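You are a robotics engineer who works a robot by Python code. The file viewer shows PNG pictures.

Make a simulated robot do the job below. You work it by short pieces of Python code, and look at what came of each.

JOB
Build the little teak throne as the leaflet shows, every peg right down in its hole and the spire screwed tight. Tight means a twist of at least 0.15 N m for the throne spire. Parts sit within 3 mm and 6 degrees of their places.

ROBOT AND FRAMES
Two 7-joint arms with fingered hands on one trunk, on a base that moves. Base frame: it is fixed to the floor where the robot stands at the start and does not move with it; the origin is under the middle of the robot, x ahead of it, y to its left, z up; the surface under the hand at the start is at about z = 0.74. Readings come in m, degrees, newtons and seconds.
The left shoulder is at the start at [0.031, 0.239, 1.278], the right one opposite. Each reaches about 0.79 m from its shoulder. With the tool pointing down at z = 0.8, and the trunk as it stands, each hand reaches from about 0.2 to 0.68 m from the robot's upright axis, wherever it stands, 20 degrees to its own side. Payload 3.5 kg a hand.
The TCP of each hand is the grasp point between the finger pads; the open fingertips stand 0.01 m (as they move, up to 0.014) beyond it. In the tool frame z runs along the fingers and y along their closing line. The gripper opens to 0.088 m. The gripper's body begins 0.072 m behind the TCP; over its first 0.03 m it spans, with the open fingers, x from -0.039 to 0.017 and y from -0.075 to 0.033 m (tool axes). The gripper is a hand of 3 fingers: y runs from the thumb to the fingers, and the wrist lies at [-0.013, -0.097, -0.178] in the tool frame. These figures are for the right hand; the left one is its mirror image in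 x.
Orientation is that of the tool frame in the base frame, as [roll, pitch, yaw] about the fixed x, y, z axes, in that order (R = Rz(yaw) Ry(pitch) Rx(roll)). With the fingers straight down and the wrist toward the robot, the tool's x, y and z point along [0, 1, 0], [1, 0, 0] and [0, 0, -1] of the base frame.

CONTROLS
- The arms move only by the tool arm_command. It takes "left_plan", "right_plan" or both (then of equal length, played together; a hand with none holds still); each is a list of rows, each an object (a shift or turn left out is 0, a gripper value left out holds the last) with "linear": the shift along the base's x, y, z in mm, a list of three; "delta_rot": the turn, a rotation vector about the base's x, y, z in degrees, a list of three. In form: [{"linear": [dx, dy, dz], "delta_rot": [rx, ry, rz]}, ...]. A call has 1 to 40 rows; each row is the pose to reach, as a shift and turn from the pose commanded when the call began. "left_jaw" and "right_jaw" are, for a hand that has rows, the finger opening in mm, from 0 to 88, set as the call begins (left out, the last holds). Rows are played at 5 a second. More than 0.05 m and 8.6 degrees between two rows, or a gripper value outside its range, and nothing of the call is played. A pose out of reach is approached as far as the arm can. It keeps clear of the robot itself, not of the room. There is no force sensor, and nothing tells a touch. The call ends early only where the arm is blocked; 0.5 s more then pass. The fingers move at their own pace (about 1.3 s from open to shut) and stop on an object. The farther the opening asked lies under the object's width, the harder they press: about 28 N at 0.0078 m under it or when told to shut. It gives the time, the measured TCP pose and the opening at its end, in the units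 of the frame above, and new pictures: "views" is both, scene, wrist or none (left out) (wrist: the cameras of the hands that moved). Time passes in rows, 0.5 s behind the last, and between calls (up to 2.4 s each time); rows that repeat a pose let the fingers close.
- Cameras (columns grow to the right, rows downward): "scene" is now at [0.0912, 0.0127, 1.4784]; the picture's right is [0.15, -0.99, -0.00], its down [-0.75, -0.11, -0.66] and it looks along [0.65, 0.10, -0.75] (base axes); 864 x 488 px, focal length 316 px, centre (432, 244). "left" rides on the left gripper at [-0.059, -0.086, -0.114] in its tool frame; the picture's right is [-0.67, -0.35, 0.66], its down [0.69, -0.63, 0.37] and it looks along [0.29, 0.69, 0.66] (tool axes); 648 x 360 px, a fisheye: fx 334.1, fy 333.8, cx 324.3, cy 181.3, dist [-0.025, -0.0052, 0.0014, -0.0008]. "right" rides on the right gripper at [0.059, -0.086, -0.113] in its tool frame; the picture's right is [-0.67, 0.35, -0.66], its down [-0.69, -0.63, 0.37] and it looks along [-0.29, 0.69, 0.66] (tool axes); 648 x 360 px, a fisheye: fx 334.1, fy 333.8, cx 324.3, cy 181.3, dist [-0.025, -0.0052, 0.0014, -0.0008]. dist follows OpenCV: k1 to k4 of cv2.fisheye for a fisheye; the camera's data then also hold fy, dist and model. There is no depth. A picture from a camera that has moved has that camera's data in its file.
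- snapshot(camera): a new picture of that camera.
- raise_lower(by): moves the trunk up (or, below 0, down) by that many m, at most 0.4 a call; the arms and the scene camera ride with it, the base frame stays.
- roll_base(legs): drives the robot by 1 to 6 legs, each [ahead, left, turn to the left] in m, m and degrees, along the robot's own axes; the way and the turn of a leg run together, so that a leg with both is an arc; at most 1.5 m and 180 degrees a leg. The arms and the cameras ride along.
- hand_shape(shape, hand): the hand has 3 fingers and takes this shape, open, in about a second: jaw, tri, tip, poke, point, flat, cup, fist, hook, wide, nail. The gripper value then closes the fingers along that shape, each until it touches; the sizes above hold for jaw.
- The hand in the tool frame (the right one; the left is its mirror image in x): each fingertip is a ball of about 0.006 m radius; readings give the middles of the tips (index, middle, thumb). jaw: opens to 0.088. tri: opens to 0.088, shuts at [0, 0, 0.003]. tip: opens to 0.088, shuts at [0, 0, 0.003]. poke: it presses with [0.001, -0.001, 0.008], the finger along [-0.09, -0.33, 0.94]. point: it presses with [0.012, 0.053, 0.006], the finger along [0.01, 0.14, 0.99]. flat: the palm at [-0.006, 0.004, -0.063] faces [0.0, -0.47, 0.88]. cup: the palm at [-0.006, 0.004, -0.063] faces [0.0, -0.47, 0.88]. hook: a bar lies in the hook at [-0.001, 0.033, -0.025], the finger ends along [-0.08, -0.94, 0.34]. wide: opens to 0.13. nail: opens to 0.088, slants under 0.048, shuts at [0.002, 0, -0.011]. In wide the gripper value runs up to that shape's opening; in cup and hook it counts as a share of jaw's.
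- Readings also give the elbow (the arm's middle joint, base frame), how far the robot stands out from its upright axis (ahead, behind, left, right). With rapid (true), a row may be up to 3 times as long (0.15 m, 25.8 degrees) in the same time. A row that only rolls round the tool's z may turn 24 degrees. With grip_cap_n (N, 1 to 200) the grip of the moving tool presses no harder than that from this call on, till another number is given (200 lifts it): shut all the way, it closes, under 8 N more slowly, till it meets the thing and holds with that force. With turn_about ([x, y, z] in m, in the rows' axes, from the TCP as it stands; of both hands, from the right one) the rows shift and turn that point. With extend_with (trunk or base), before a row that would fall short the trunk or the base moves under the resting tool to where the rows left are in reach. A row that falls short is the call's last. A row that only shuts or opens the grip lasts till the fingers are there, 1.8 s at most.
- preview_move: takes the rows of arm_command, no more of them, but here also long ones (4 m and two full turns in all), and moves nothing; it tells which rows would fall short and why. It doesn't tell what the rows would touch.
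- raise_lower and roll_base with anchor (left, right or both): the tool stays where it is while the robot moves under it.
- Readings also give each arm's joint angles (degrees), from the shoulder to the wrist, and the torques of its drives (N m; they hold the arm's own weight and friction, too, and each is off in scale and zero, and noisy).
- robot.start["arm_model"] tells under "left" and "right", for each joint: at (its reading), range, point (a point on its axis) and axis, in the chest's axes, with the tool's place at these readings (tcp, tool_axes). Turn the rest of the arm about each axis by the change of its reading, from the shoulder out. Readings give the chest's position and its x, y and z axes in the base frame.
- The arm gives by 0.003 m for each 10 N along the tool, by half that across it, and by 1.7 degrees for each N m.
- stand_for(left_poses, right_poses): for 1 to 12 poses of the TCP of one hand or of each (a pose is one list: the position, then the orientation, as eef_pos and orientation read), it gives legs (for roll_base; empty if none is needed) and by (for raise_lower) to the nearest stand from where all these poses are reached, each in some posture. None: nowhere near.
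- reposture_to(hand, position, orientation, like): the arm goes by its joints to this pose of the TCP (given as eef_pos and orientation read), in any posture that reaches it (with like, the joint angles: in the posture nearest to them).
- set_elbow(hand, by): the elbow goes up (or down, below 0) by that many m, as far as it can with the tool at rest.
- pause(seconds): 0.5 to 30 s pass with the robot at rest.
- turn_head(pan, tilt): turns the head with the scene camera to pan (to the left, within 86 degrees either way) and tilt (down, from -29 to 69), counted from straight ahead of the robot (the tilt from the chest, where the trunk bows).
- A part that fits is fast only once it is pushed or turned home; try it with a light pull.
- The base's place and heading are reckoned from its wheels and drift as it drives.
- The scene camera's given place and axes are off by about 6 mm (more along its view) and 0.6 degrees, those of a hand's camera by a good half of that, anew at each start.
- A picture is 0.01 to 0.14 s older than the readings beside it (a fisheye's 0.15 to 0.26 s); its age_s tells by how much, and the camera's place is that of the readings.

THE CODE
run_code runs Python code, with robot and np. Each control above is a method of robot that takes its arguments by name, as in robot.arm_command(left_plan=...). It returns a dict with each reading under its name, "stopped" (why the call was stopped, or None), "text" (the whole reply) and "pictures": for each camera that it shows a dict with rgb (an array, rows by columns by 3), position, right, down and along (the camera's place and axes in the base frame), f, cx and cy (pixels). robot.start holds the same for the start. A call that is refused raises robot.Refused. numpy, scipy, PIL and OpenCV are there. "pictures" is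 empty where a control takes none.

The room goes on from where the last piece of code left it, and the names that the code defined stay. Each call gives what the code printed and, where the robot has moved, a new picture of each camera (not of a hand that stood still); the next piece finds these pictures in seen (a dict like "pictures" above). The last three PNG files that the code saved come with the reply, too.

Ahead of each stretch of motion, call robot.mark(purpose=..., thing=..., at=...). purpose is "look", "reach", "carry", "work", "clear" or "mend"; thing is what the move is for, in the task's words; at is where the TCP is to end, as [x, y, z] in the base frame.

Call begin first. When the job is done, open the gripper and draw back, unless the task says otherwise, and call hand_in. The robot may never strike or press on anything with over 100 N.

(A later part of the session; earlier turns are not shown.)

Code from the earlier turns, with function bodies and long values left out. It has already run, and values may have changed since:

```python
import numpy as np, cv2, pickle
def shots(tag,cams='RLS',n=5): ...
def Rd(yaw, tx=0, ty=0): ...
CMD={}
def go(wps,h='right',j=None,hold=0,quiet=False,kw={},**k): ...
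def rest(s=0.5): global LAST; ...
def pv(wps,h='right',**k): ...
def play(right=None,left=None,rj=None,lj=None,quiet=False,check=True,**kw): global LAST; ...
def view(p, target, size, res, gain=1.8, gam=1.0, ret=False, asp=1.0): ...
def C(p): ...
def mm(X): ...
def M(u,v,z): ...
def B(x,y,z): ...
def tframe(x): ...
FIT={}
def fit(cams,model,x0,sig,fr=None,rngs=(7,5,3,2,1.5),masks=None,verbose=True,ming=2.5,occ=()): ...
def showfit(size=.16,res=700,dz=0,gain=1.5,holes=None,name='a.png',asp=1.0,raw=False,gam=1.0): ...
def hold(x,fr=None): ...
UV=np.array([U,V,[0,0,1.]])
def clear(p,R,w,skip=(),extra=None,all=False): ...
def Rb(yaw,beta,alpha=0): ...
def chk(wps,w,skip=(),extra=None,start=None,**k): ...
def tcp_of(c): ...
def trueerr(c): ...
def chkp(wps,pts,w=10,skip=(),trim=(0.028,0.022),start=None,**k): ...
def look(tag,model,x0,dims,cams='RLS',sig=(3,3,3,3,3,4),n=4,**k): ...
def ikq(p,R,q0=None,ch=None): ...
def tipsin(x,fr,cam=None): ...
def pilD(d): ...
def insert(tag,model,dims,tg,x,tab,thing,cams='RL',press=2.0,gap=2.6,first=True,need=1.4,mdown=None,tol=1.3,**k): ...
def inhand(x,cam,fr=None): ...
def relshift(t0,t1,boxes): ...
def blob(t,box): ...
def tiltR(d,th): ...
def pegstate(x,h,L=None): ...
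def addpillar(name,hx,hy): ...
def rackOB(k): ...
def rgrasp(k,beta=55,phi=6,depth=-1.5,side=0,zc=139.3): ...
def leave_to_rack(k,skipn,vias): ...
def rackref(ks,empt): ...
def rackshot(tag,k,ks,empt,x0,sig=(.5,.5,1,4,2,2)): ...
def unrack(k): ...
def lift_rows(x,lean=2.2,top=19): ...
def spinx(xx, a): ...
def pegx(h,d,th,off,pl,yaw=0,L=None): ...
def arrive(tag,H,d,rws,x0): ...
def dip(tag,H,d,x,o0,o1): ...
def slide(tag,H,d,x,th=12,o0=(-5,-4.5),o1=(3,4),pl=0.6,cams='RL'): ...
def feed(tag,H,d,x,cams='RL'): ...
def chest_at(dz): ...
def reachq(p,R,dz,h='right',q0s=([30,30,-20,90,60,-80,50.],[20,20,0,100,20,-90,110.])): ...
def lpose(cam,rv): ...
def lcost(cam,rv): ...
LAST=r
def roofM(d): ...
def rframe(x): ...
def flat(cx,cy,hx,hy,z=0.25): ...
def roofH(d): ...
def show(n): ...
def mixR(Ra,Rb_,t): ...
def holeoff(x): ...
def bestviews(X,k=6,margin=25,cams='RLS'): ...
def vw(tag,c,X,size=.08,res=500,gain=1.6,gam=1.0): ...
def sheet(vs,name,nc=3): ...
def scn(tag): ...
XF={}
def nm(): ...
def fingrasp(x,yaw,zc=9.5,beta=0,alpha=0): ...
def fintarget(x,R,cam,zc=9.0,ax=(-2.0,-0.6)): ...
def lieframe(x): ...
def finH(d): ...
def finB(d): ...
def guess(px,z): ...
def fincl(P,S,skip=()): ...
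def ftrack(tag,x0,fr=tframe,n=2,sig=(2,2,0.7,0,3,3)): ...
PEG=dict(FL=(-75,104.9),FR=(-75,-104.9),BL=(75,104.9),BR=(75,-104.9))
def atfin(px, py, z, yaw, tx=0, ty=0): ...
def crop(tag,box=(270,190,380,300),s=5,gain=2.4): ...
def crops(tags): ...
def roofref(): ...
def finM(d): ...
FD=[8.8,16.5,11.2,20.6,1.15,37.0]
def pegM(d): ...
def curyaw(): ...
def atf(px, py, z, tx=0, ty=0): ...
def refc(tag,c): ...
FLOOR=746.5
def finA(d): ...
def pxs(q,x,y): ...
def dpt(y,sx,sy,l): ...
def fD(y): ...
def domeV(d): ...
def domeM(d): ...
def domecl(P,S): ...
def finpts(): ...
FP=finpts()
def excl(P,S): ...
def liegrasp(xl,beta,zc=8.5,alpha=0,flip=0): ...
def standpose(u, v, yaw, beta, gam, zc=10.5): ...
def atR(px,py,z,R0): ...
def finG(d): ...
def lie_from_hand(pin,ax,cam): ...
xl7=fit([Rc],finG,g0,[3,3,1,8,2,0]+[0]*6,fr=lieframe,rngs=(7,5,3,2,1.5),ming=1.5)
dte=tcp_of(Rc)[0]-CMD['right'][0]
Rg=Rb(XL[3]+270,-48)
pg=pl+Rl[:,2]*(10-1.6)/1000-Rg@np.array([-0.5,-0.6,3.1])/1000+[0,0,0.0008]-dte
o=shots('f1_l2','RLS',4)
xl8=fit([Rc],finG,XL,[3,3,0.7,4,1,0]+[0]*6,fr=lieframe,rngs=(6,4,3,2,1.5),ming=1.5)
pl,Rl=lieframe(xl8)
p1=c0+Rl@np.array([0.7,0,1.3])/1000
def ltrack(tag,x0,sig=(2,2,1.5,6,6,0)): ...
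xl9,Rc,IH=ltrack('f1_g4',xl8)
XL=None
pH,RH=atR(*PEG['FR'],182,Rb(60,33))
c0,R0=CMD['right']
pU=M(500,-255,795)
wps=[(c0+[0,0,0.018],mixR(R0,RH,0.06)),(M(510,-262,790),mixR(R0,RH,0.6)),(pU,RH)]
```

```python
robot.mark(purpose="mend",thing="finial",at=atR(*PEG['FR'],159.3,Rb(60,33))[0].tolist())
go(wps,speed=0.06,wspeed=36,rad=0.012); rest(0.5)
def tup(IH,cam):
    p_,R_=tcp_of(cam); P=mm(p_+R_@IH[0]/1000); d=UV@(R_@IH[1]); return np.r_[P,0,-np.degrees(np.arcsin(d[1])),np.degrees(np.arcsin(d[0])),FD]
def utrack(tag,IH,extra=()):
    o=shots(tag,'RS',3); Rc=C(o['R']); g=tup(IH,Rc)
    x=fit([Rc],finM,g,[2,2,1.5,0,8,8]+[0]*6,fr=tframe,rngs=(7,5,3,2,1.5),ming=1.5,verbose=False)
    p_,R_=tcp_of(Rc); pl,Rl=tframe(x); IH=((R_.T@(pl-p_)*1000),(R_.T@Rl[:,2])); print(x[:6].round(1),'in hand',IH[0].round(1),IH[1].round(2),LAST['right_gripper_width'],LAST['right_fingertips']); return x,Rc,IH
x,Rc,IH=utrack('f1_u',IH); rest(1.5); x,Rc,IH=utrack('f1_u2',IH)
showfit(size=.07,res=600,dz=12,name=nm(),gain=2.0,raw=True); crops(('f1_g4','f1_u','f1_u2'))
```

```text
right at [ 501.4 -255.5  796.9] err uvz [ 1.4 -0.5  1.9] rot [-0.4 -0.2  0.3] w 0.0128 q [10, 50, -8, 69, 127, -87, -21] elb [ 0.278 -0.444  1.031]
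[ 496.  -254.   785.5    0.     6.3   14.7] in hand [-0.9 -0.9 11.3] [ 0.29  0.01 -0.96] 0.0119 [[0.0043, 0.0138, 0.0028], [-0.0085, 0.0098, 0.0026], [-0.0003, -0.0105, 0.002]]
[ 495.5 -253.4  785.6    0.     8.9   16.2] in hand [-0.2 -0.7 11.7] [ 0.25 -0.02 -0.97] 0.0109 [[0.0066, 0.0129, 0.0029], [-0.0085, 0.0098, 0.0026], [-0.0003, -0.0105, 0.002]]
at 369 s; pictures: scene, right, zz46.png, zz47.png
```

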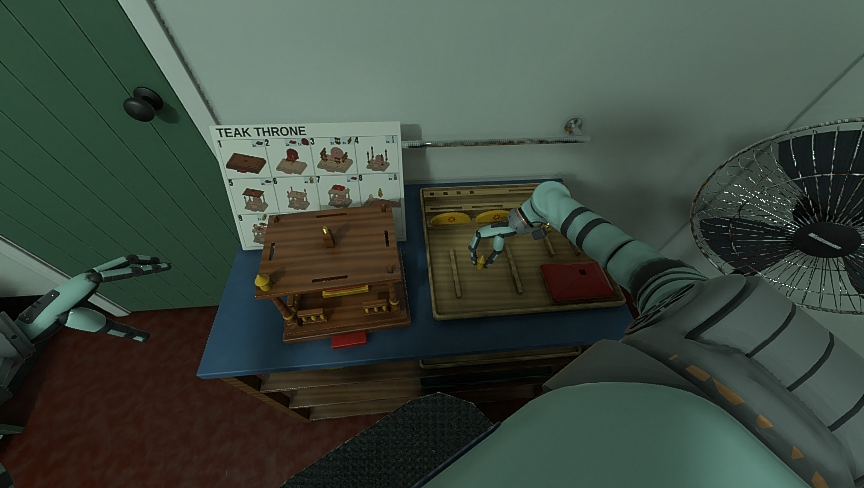

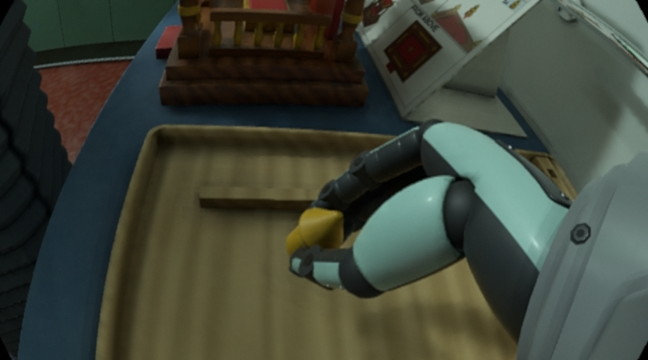

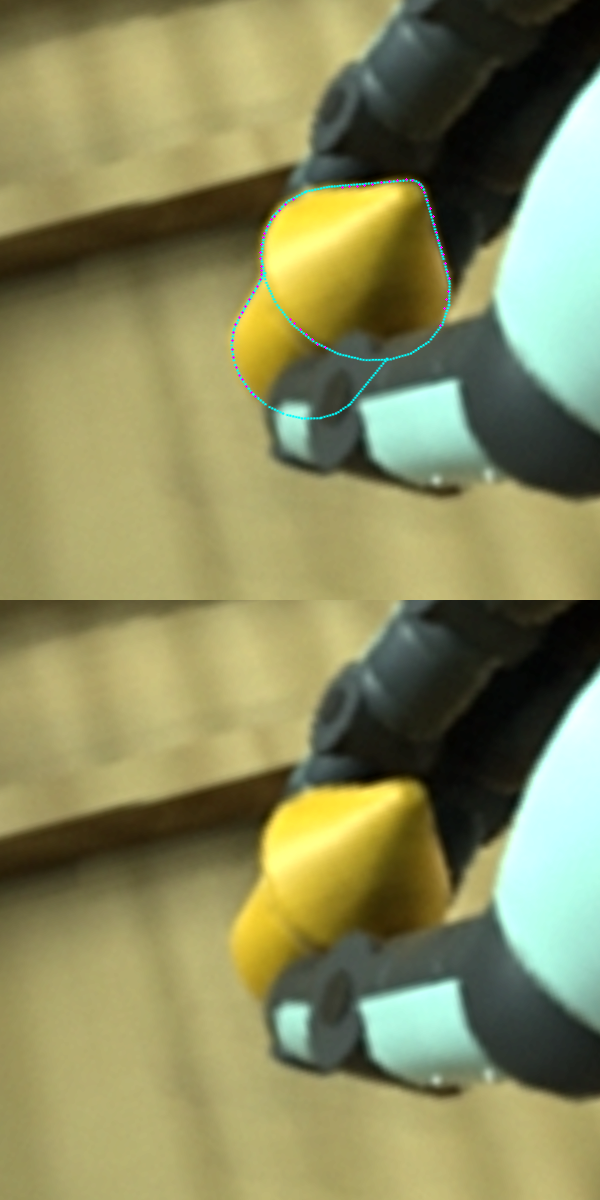

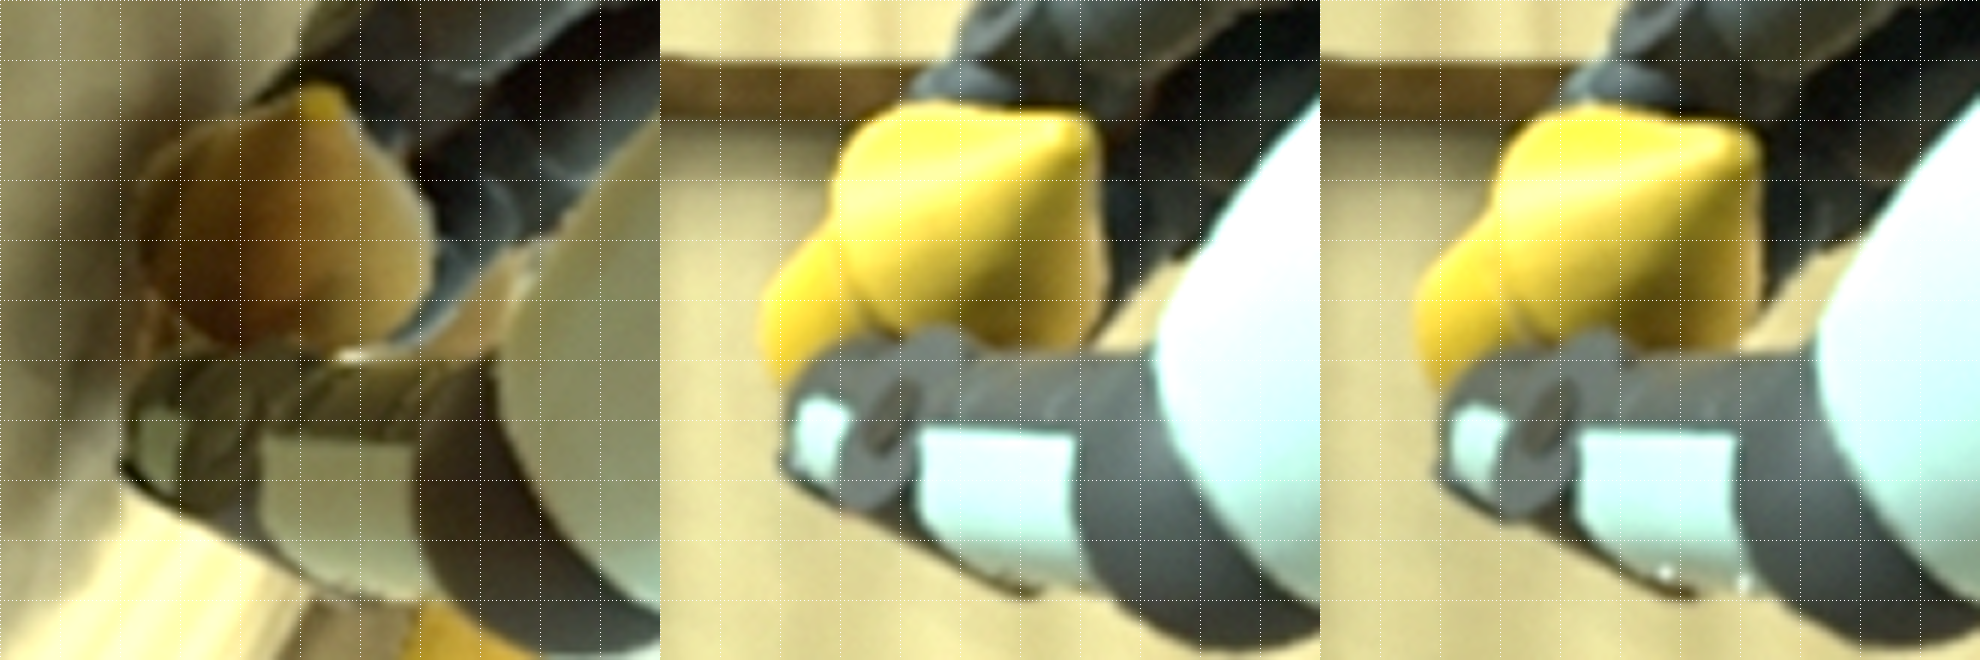

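```python
hold(x,tframe); c0,R0=CMD['right']
def atT(u,v,z,R0):
    p,R=atR(0,0,0,R0); return p-B(0,0,0)+M(u,v,z),R
R1=Rb(60,13.5); p1,R1=atT(497,-254,FLOOR+0.3,R1); print([(a,float(b)) for a,b in clear(p1,R1,14,all=True)[:2]])
robot.mark(purpose="mend",thing="finial",at=p1.tolist())
go([(p1+[0,0,0.012],R1),(p1,R1)],speed=0.045,rad=0.006,acc=0.1)
play(right=[(p1,R1)]*2,rj=26,check=False,quiet=True,grip_cap_n=200); rest(0.5)
o=shots('f1_s','RS',4); Rc=C(o['R'])
XF[1]=fit([Rc],finM,np.r_[497,-254,FLOOR,0,0,0,FD],[3,3,0.8,0,0,0]+[0]*6,fr=tframe,rngs=(7,5,3,2,1.5),ming=1.5)
showfit(size=.07,res=700,dz=12,name=nm(),gain=2.0,raw=True); tipsin(XF[1],tframe,Rc); print(inhand(XF[1],Rc,tframe)); trueerr(Rc)
```

```text
part in tool [-1.2 -0.8 10.4] [ -8.2 -13.   60.7]
[('tray', -1.2), ('table', 5.3)]
right at [ 498.2 -254.2  759.5] err uvz [-0.5 -0.2  2.3] rot [ 0.  -0.1 -0.2] w 0.0103 q [2, 47, -6, 81, 104, -69, -28] elb [ 0.239 -0.452  1.011]
fit [497.29, -250.69, 747.74, 0.0, 0.0, 0.0, 8.8, 16.5, 11.2, 20.6, 1.15, 37.0] 
 sd [0.22, 0.23, 0.41, 0.0, 0.0, 0.0, 0.0, 0.0, 0.0, 0.0, 0.0, 0.0] [(101, 0.28)]
tips in part frame [[6.1, 17.5, 9.0], [16.8, 10.3, 6.2], [-8.1, -19.0, 9.1]]
(array([-0.7,  0.5, 12.3]), array([ -8.03, -13.  ,  59.56]))
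true tcp - cmd [0.5 1.8 2.6] [-0.06 -0.07 -0.05]
at 372 s; pictures: scene, right, zz48.png
```

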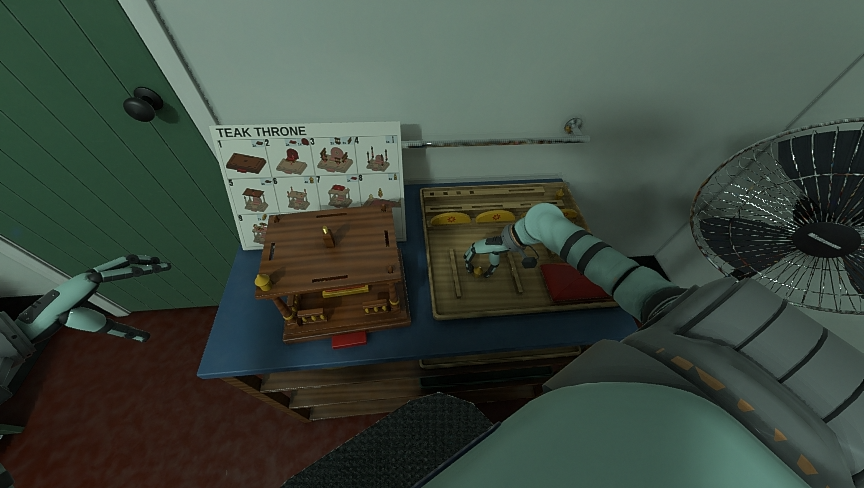

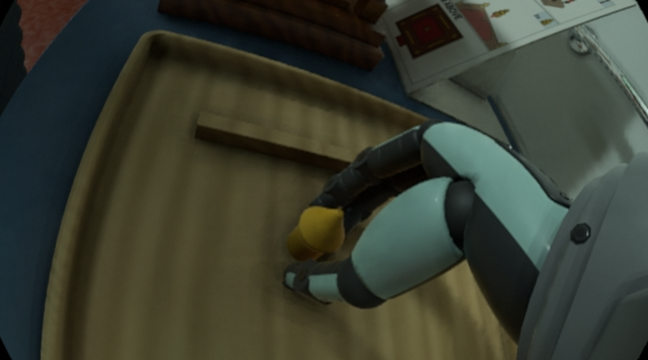

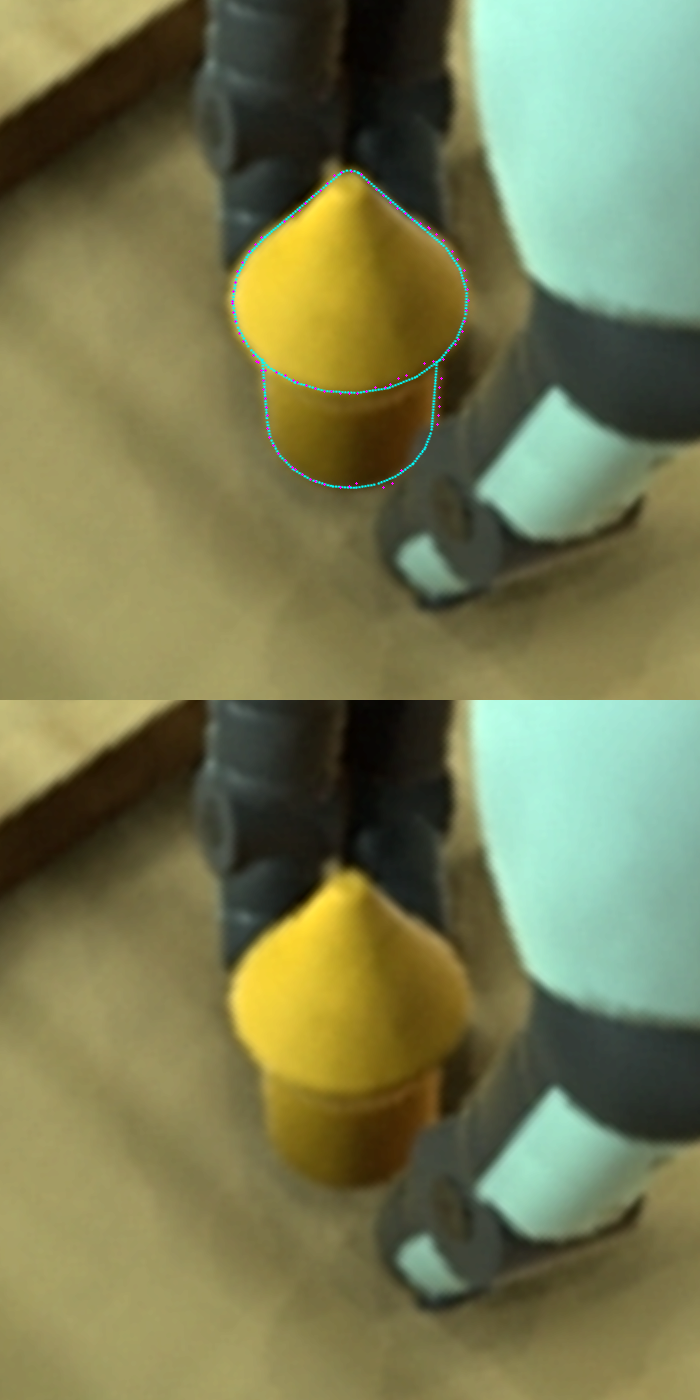

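```python
xf=fit([Rc],finM,np.r_[XF[1][:2],FLOOR+0.4,0,0,0,FD],[3,3,0.01,0,0,0]+[0]*6,fr=tframe,rngs=(4,3,2,1.5),ming=1.5,verbose=False); print(xf[:3].round(1))
def fintarget(x,R,d,h=14.3,ax=(-3.2,-0.3)): return M(*x[:3])-R@np.array([ax[0],ax[1],h])/1000-d
dte=M(0.6,0.6,1.6); Rg=Rd(90); pg=fintarget(xf,Rg,dte); c0,R0=CMD['right']; print(mm(c0),mm(pg))
robot.mark(purpose="mend",thing="finial",at=pg.tolist())
ps=[]
for t in(0.1,0.32,0.56,0.8,0.96,1):
    R=mixR(R0,Rg,t); off=(1-t)*(R0.T@(M(*xf[:3])-c0-dte))+t*np.array([-3.2,-0.3,14.3])/1000; ps.append((M(*xf[:3])-R@off-dte,R))
print([round(clear(p+dte,R,26,extra=fincl,skip=('tray','table'))[0],1) for p,R in ps])
play(right=ps); rest(); o=shots('f1_s2','R',3); Rc=C(o['R'])
x=fit([Rc],finM,xf,[3,3,0.3,0,0,0]+[0]*6,fr=tframe,rngs=(6,4,3,2,1.5),ming=1.5,verbose=False); print(x[:3].round(1),inhand(x,Rc,tframe)[0]); trueerr(Rc)
showfit(size=.07,res=600,dz=12,name=nm(),gain=2.0)
```

```text
[ 497.7 -250.2  746.9]
[ 498.7 -254.   757.2] [ 493.9 -250.5  759.6]
[np.float64(2.8), np.float64(3.5), np.float64(4.2), np.float64(4.6), np.float64(4.3), np.float64(4.3)]
right at [ 493.8 -249.7  759.6] err uvz [-0.1  0.8 -0. ] rot [-0.1 -0.1 -0.1] w 0.0245 q [4, 47, -8, 83, 106, -78, -53] elb [ 0.249 -0.448  1.016]
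[ 496.3 -251.7  746.8] [-3.2 -1.7 14.3]
true tcp - cmd [-0.8  0.6  1.5] [-0.22  0.   -0.1 ]
at 374 s; pictures: scene, right, zz49.png
```

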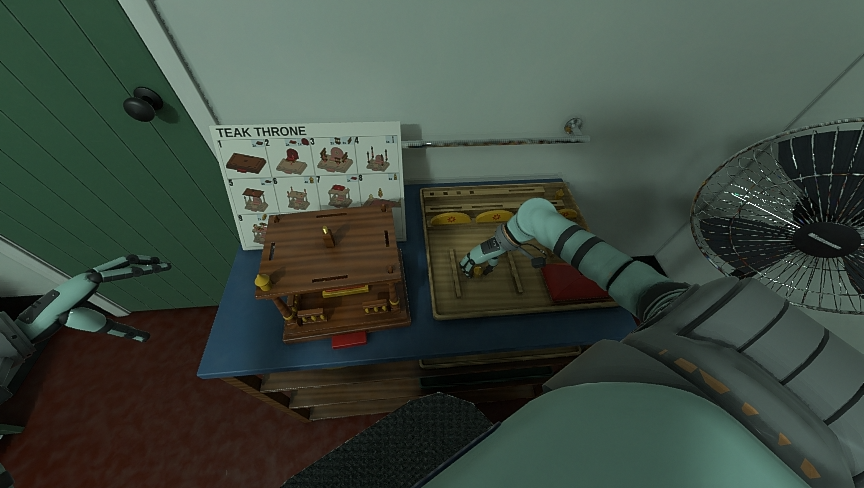

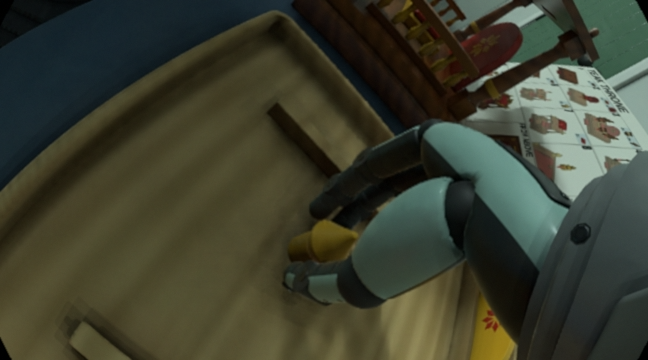

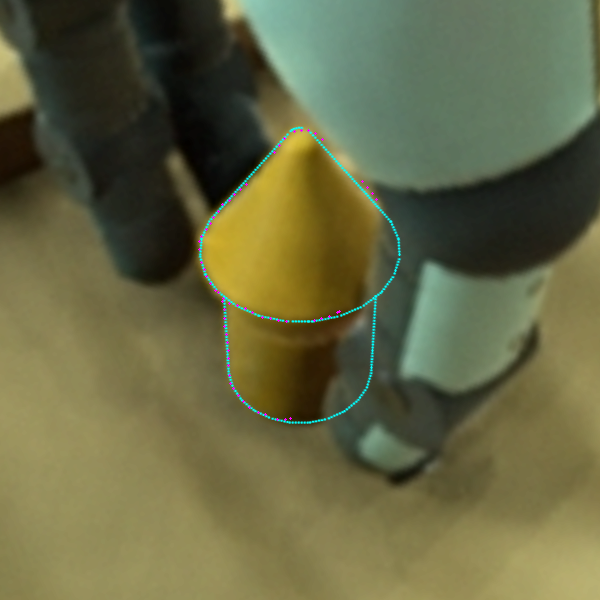

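```python
c0,R0=CMD['right']; p1=c0+M(0,-1.0,0)
play(right=[(p1,R0)]*4,rj=12.7,check=False,grip_cap_n=8); XF.pop(1,None)
robot.mark(purpose="carry",thing="finial",at=B(*PEG['FR'],174).tolist())
go([(p1+[0,0,0.03],R0)],speed=0.05,acc=0.1); rest(0.7)
IH=(np.array([-3.5,-0.8,14.8]),np.array([0,0.03,-1.]))
x,Rc,IH=utrack('f1_u3',IH)
crops(('f2_up2','f2_h2','f1_u3'))
```

```text
right at [ 494.8 -251.4  759.4] err uvz [ 0.8  0.2 -0.2] rot [-0.1 -0.  -0.2] w 0.0127 q [4, 47, -8, 83, 106, -78, -54] elb [ 0.246 -0.447  1.012]
right at [ 494.4 -251.3  792.1] err uvz [0.5 0.2 2.5] rot [-0.1 -0.  -0.2] w 0.0134 q [3, 51, -7, 88, 108, -79, -49] elb [ 0.246 -0.465  1.028]
[ 500.4 -252.4  776.3    0.    -1.6   -0.8] in hand [-5.7 -0.4 13.7] [ 0.01  0.02 -1.  ] 0.0113 [[0.0047, 0.012, 0.0037], [-0.0083, 0.0132, 0.0031], [-0.0004, -0.0119, 0.0028]]
at 378 s; pictures: scene, right, zz50.png
```

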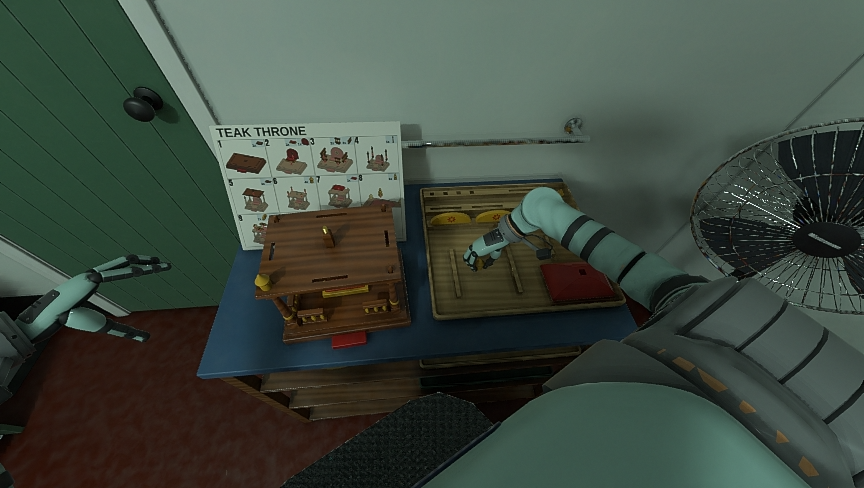

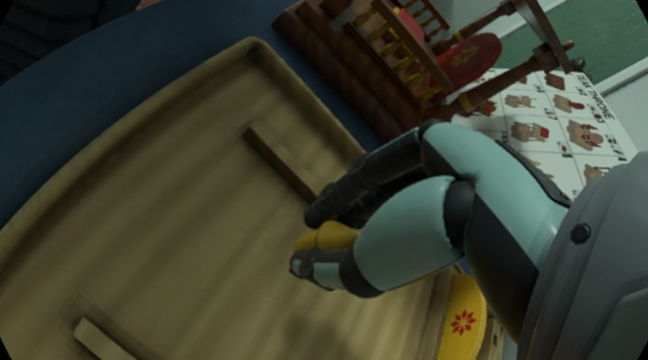

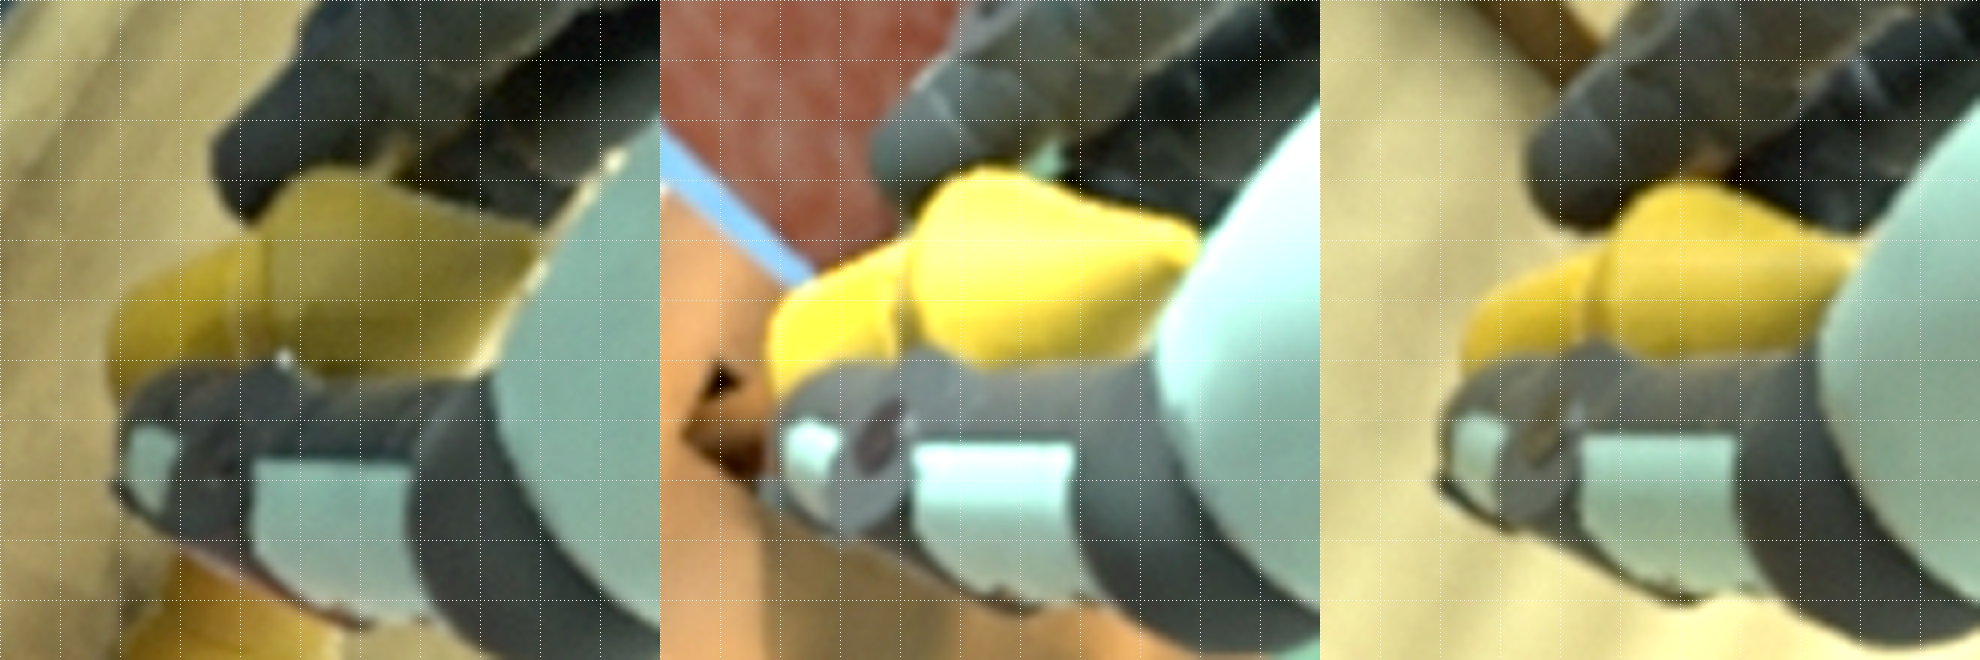

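```python
rest(2.0); x,Rc,IH=utrack('f1_u4',IH)
crops(('f1_s2','f1_u3','f1_u4'))
```

```text
[ 5.001e+02 -2.529e+02  7.761e+02  0.000e+00 -2.200e+00 -4.000e-01] in hand [-5.5 -0.9 13.9] [ 0.01  0.03 -1.  ] 0.0115 [[0.0047, 0.012, 0.0037], [-0.0098, 0.0113, 0.0041], [0.0001, -0.0131, 0.0029]]
at 380 s; pictures: scene, zz51.png
```

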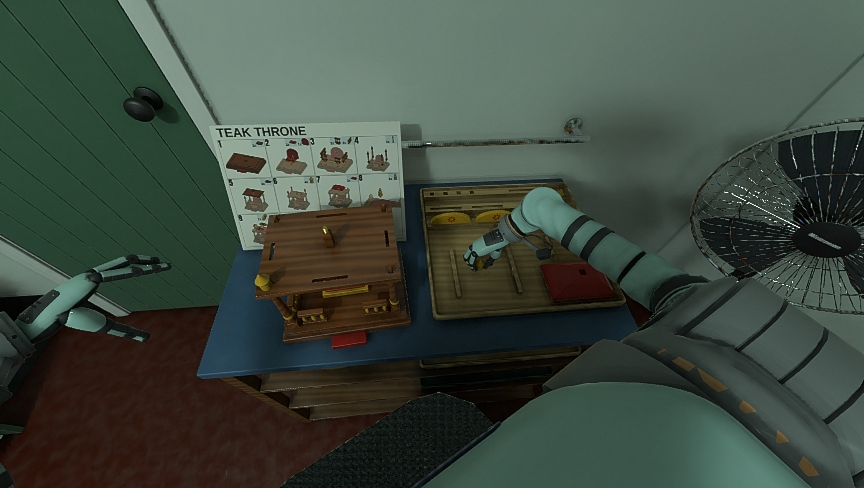

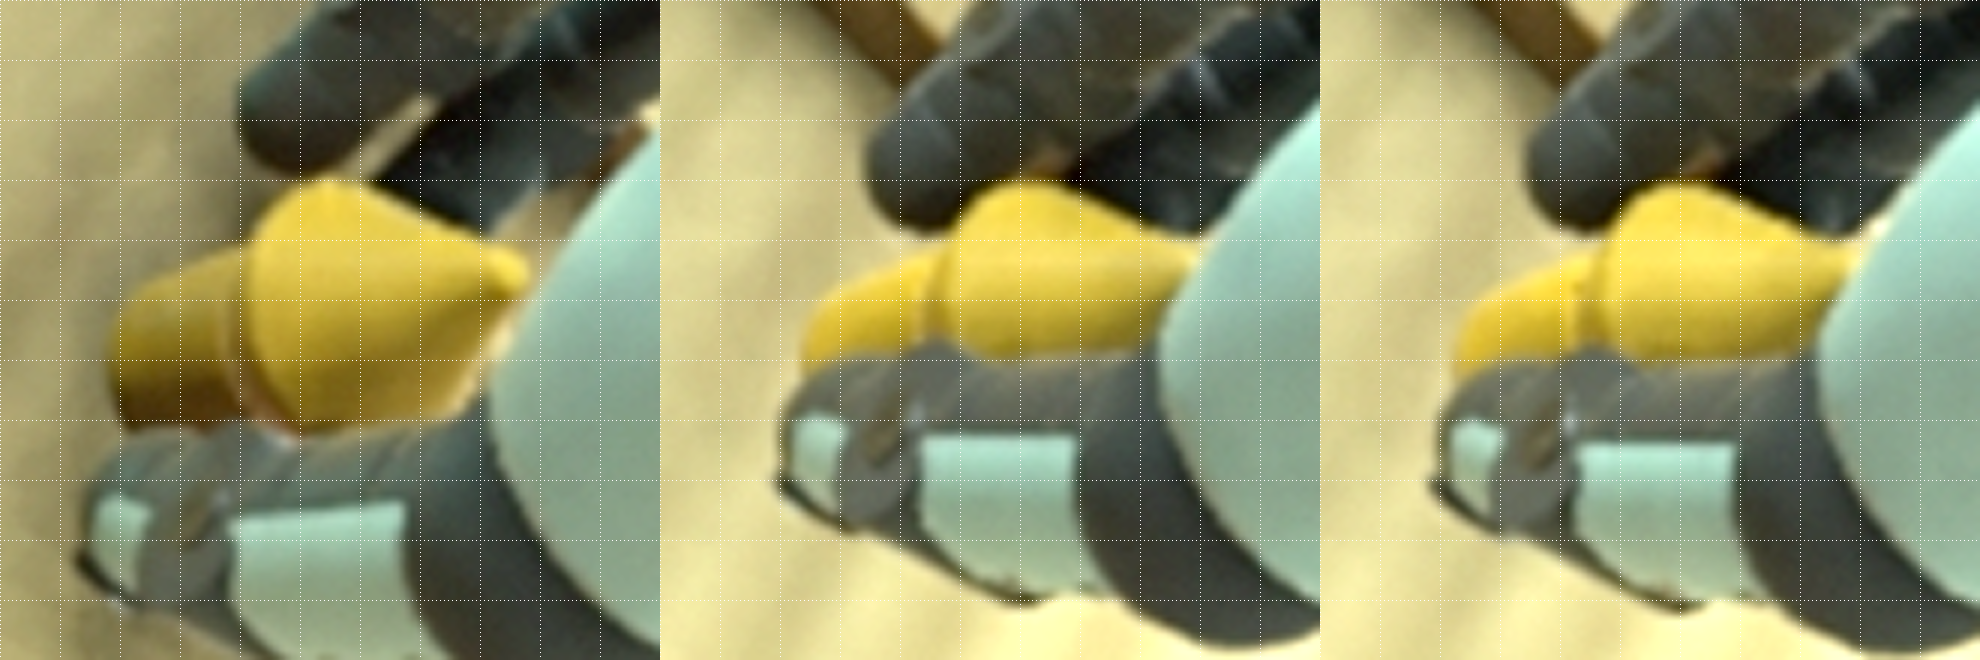

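```python
hold(x,tframe); c0,R0=CMD['right']
pH,RH=atR(*PEG['FR'],179,R0); mH=mm(pH); print(mH)
wps=[(M(465,-215,900),RH),(M(425,-135,985),RH),(M(mH[0],mH[1]-25,988),RH),(pH+[0,0,0.008],RH),(pH,RH)]
chkp(wps,FP[::5],14,rad=0.025); go(wps,speed=0.14,rad=0.025)
x=look('f1_h2',finM,[*PEG['FR'],179,0,0,0],FD,cams='RLS',sig=(3,3,3,0,5,5),ming=2)
showfit(size=.07,res=650,dz=8,name=nm(),gain=1.5,raw=True); print(inhand(x,FIT['cams'][0]),LAST['right_gripper_width'])
```

```text
part in tool [-6.2 -1.4 13.5] [ 1.4 -2.  90. ]
[402.7 -44.8 971.1]
hand (np.float64(10.7), 'GFR', array([402.7, -44.8, 971.1])) part (np.float64(19.0), 'GFR', array([404.4, -66.2, 984.5]))
right at [402.5 -44.2 971.7] err uvz [-0.2  0.5  0.6] rot [-0.4 -0.1 -0.2] w 0.0118 q [28, 55, -27, 128, 95, -83, 15] elb [ 0.347 -0.416  1.069]
fit [-75.14, -105.09, 178.67, 0.0, -0.32, 0.92, 8.8, 16.5, 11.2, 20.6, 1.15, 37.0] 
 sd [0.32, 0.45, 0.53, 0.0, 0.74, 0.49, 0.0, 0.0, 0.0, 0.0, 0.0, 0.0]
   right [-0.6  1.  -0.1 -0.1 -1.1  3. ] (44, 0.16) [(88, 0.16), (512, 0.41)]
   left [ 0.2  0.1  1.1 -1.1 -0.3 -3. ] (1, 0.05) [(136, 0.09), (930, 0.2)]
   scene [ 0.5 -0.5 -0.2 -0.6  0.4  0.3] (19, 0.17) [(67, 0.19), (425, 0.26)]
(array([-5.5, -0.8, 14.2]), array([ 1.99, -1.4 , 86.95])) 0.0118
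at 384 s; pictures: scene, right, zz52.png
```

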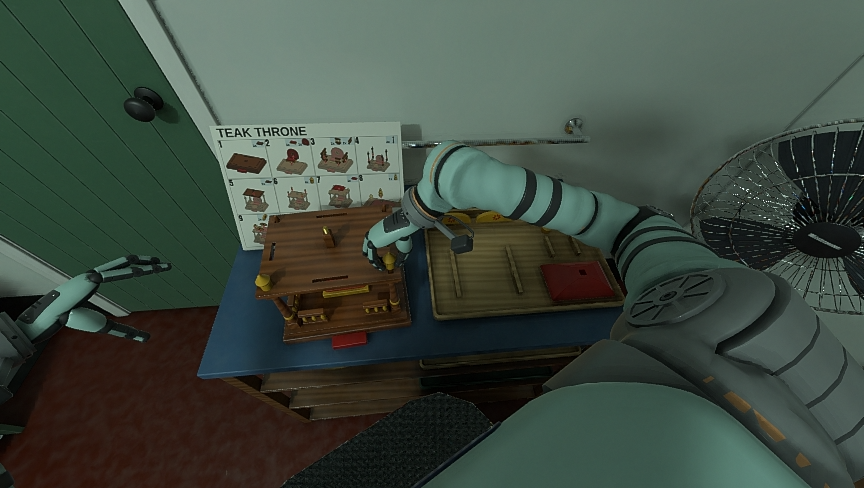

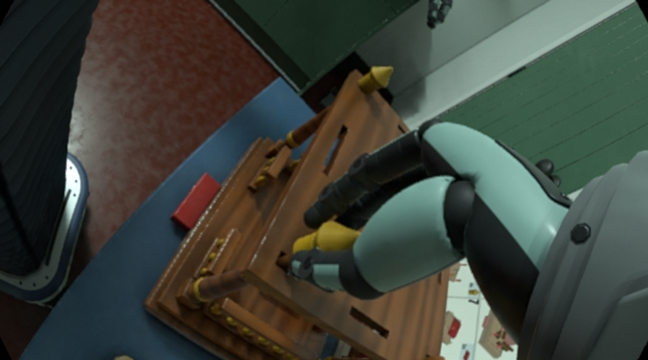

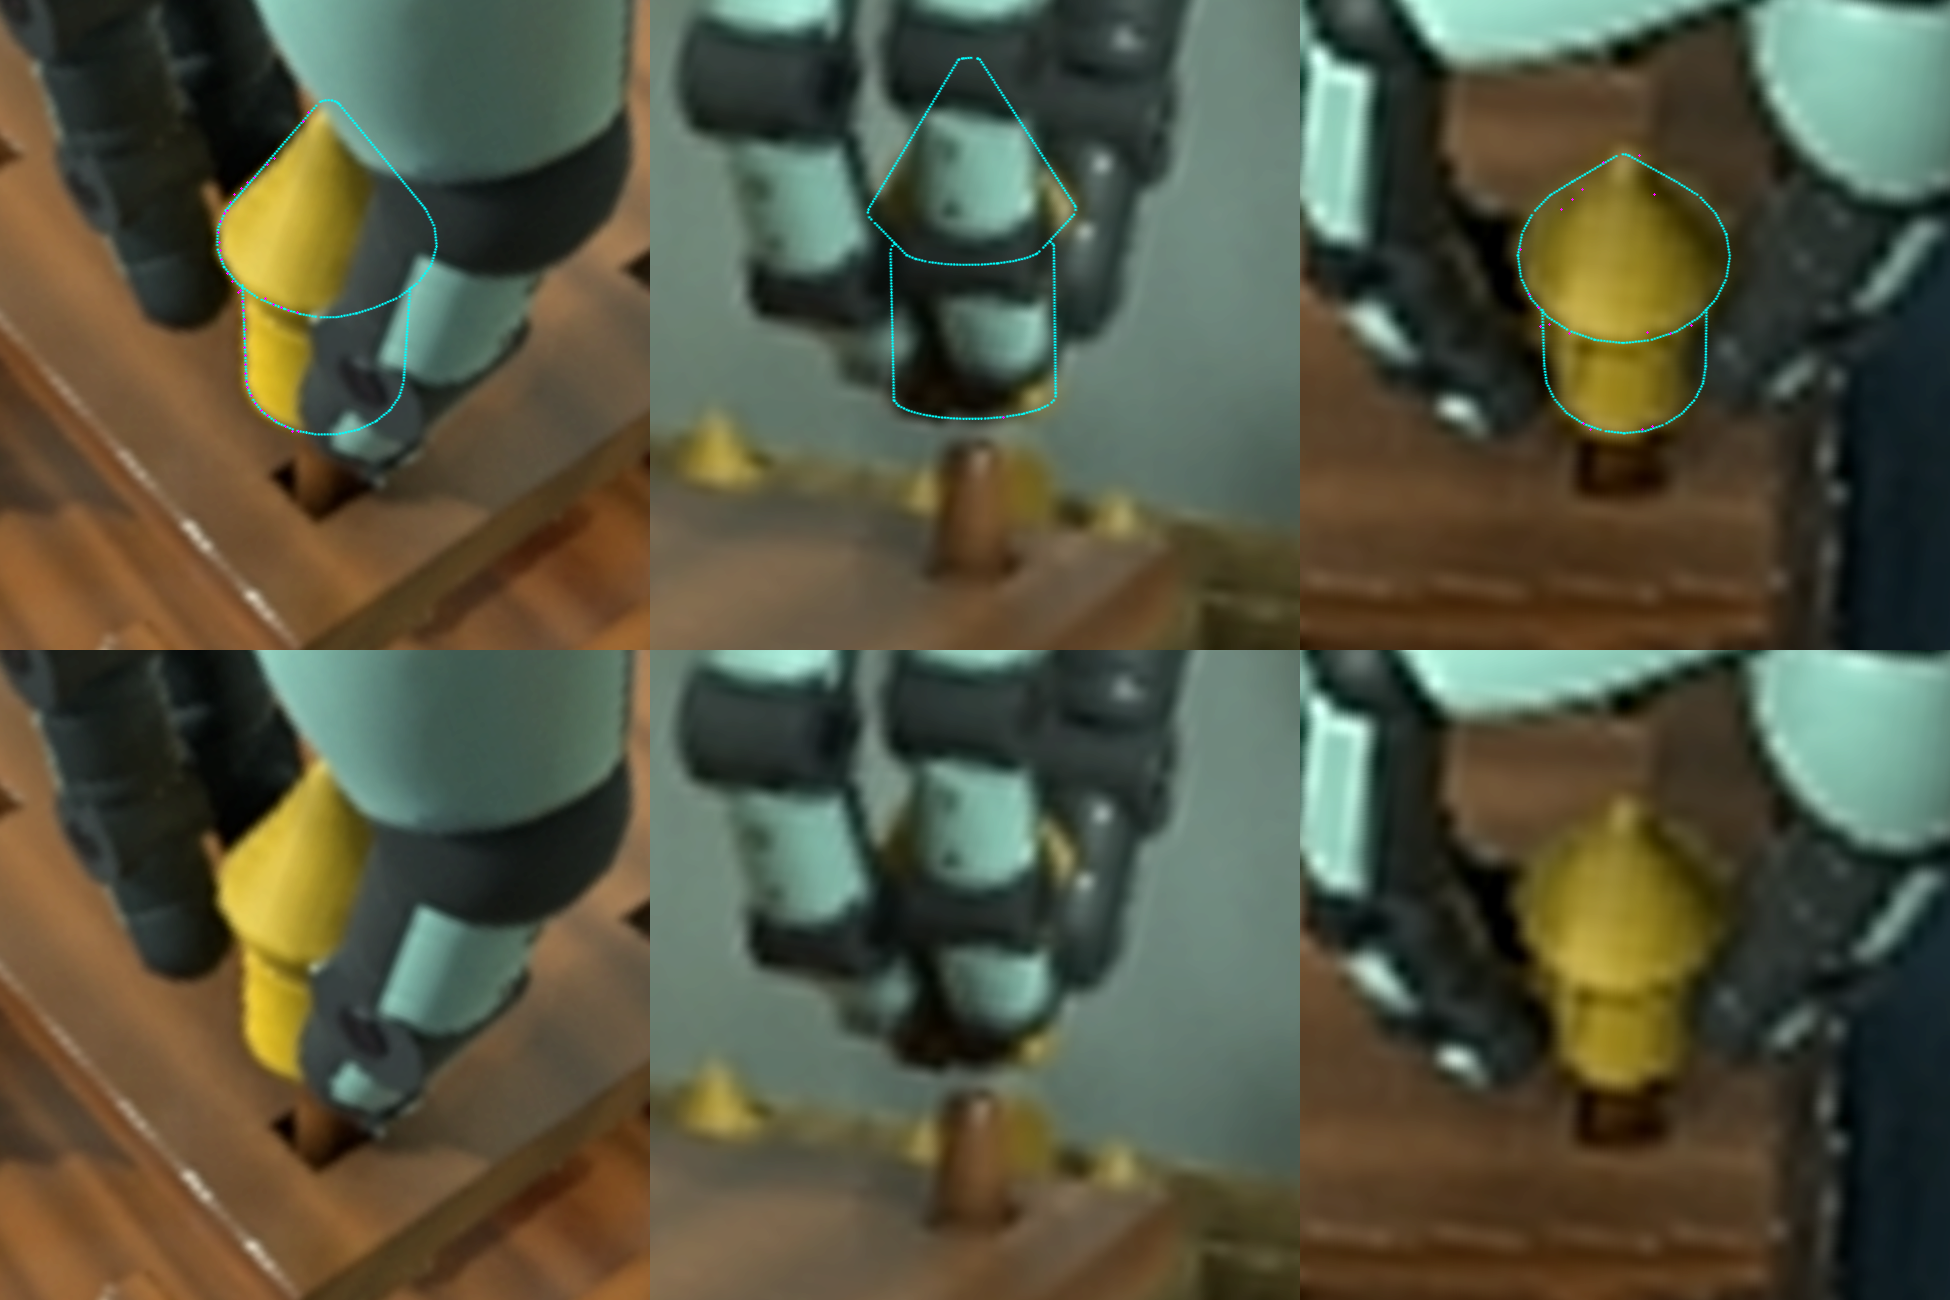

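```python
def fin_down(tag,key,x):
    hold(x); px,py=PEG[key]; z0=x[2]
    zs=[z for z in(z0-1,176.3,173.8,171,168.5,167.3) if z<z0-0.5]
    play(right=[atf(px,py,z) for z in zs],quiet=True)
    x=look(tag+'_i',finM,[px,py,167.5,0,0,0],FD,cams='RLS',sig=(2,2,3,0,4,4),ming=2,rngs=(7,5,3,2,1.5),verbose=False); print('enter',x[:6].round(2),inhand(x,FIT['cams'][0]))
    if x[2]>170 or abs(x[4])+abs(x[5])>7: return False,x
    c0,R0=CMD['right']; robot.mark(purpose="work",thing="finial",at=(c0-[0,0,0.008]).tolist())
    go([(c0-[0,0,(x[2]-159.3+1.3)/1000],R0)],speed=0.02,n=4)
    x=look(tag+'_d',finM,[px,py,159.7,0,0,0],FD,cams='RLS',sig=(2,2,3,0,4,4),ming=2,rngs=(6,4,3,2,1.5),verbose=False); print('down',x[:6].round(2),inhand(x,FIT['cams'][0]))
    return x[2]<160.8,x
ok,x=fin_down('f1','FR',x); print(ok)
showfit(size=.07,res=650,dz=8,name=nm(),gain=1.5,raw=True)
```

```text
part in tool [-6.1 -1.6 13.8] [ 2.4 -1.5 87.2]
enter [-7.5130e+01 -1.0518e+02  1.6764e+02  0.0000e+00 -7.0000e-02  4.6000e-01] (array([-5.2, -1.3, 13.5]), array([ 2.66, -1.43, 86.91]))
right at [403.8 -43.7 951.2] err uvz [1.2 1.  1.1] rot [ 0.1  0.  -0.2] w 0.0107 q [24, 53, -26, 127, 91, -81, 12] elb [ 0.33  -0.416  1.052]
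down [ -74.97 -104.11  159.94    0.      1.38   -0.3 ] (array([-5.7, -0.2, 11.5]), array([ 0.93, -0.8 , 86.91]))
True
at 389 s; pictures: scene, right, zz53.png
```

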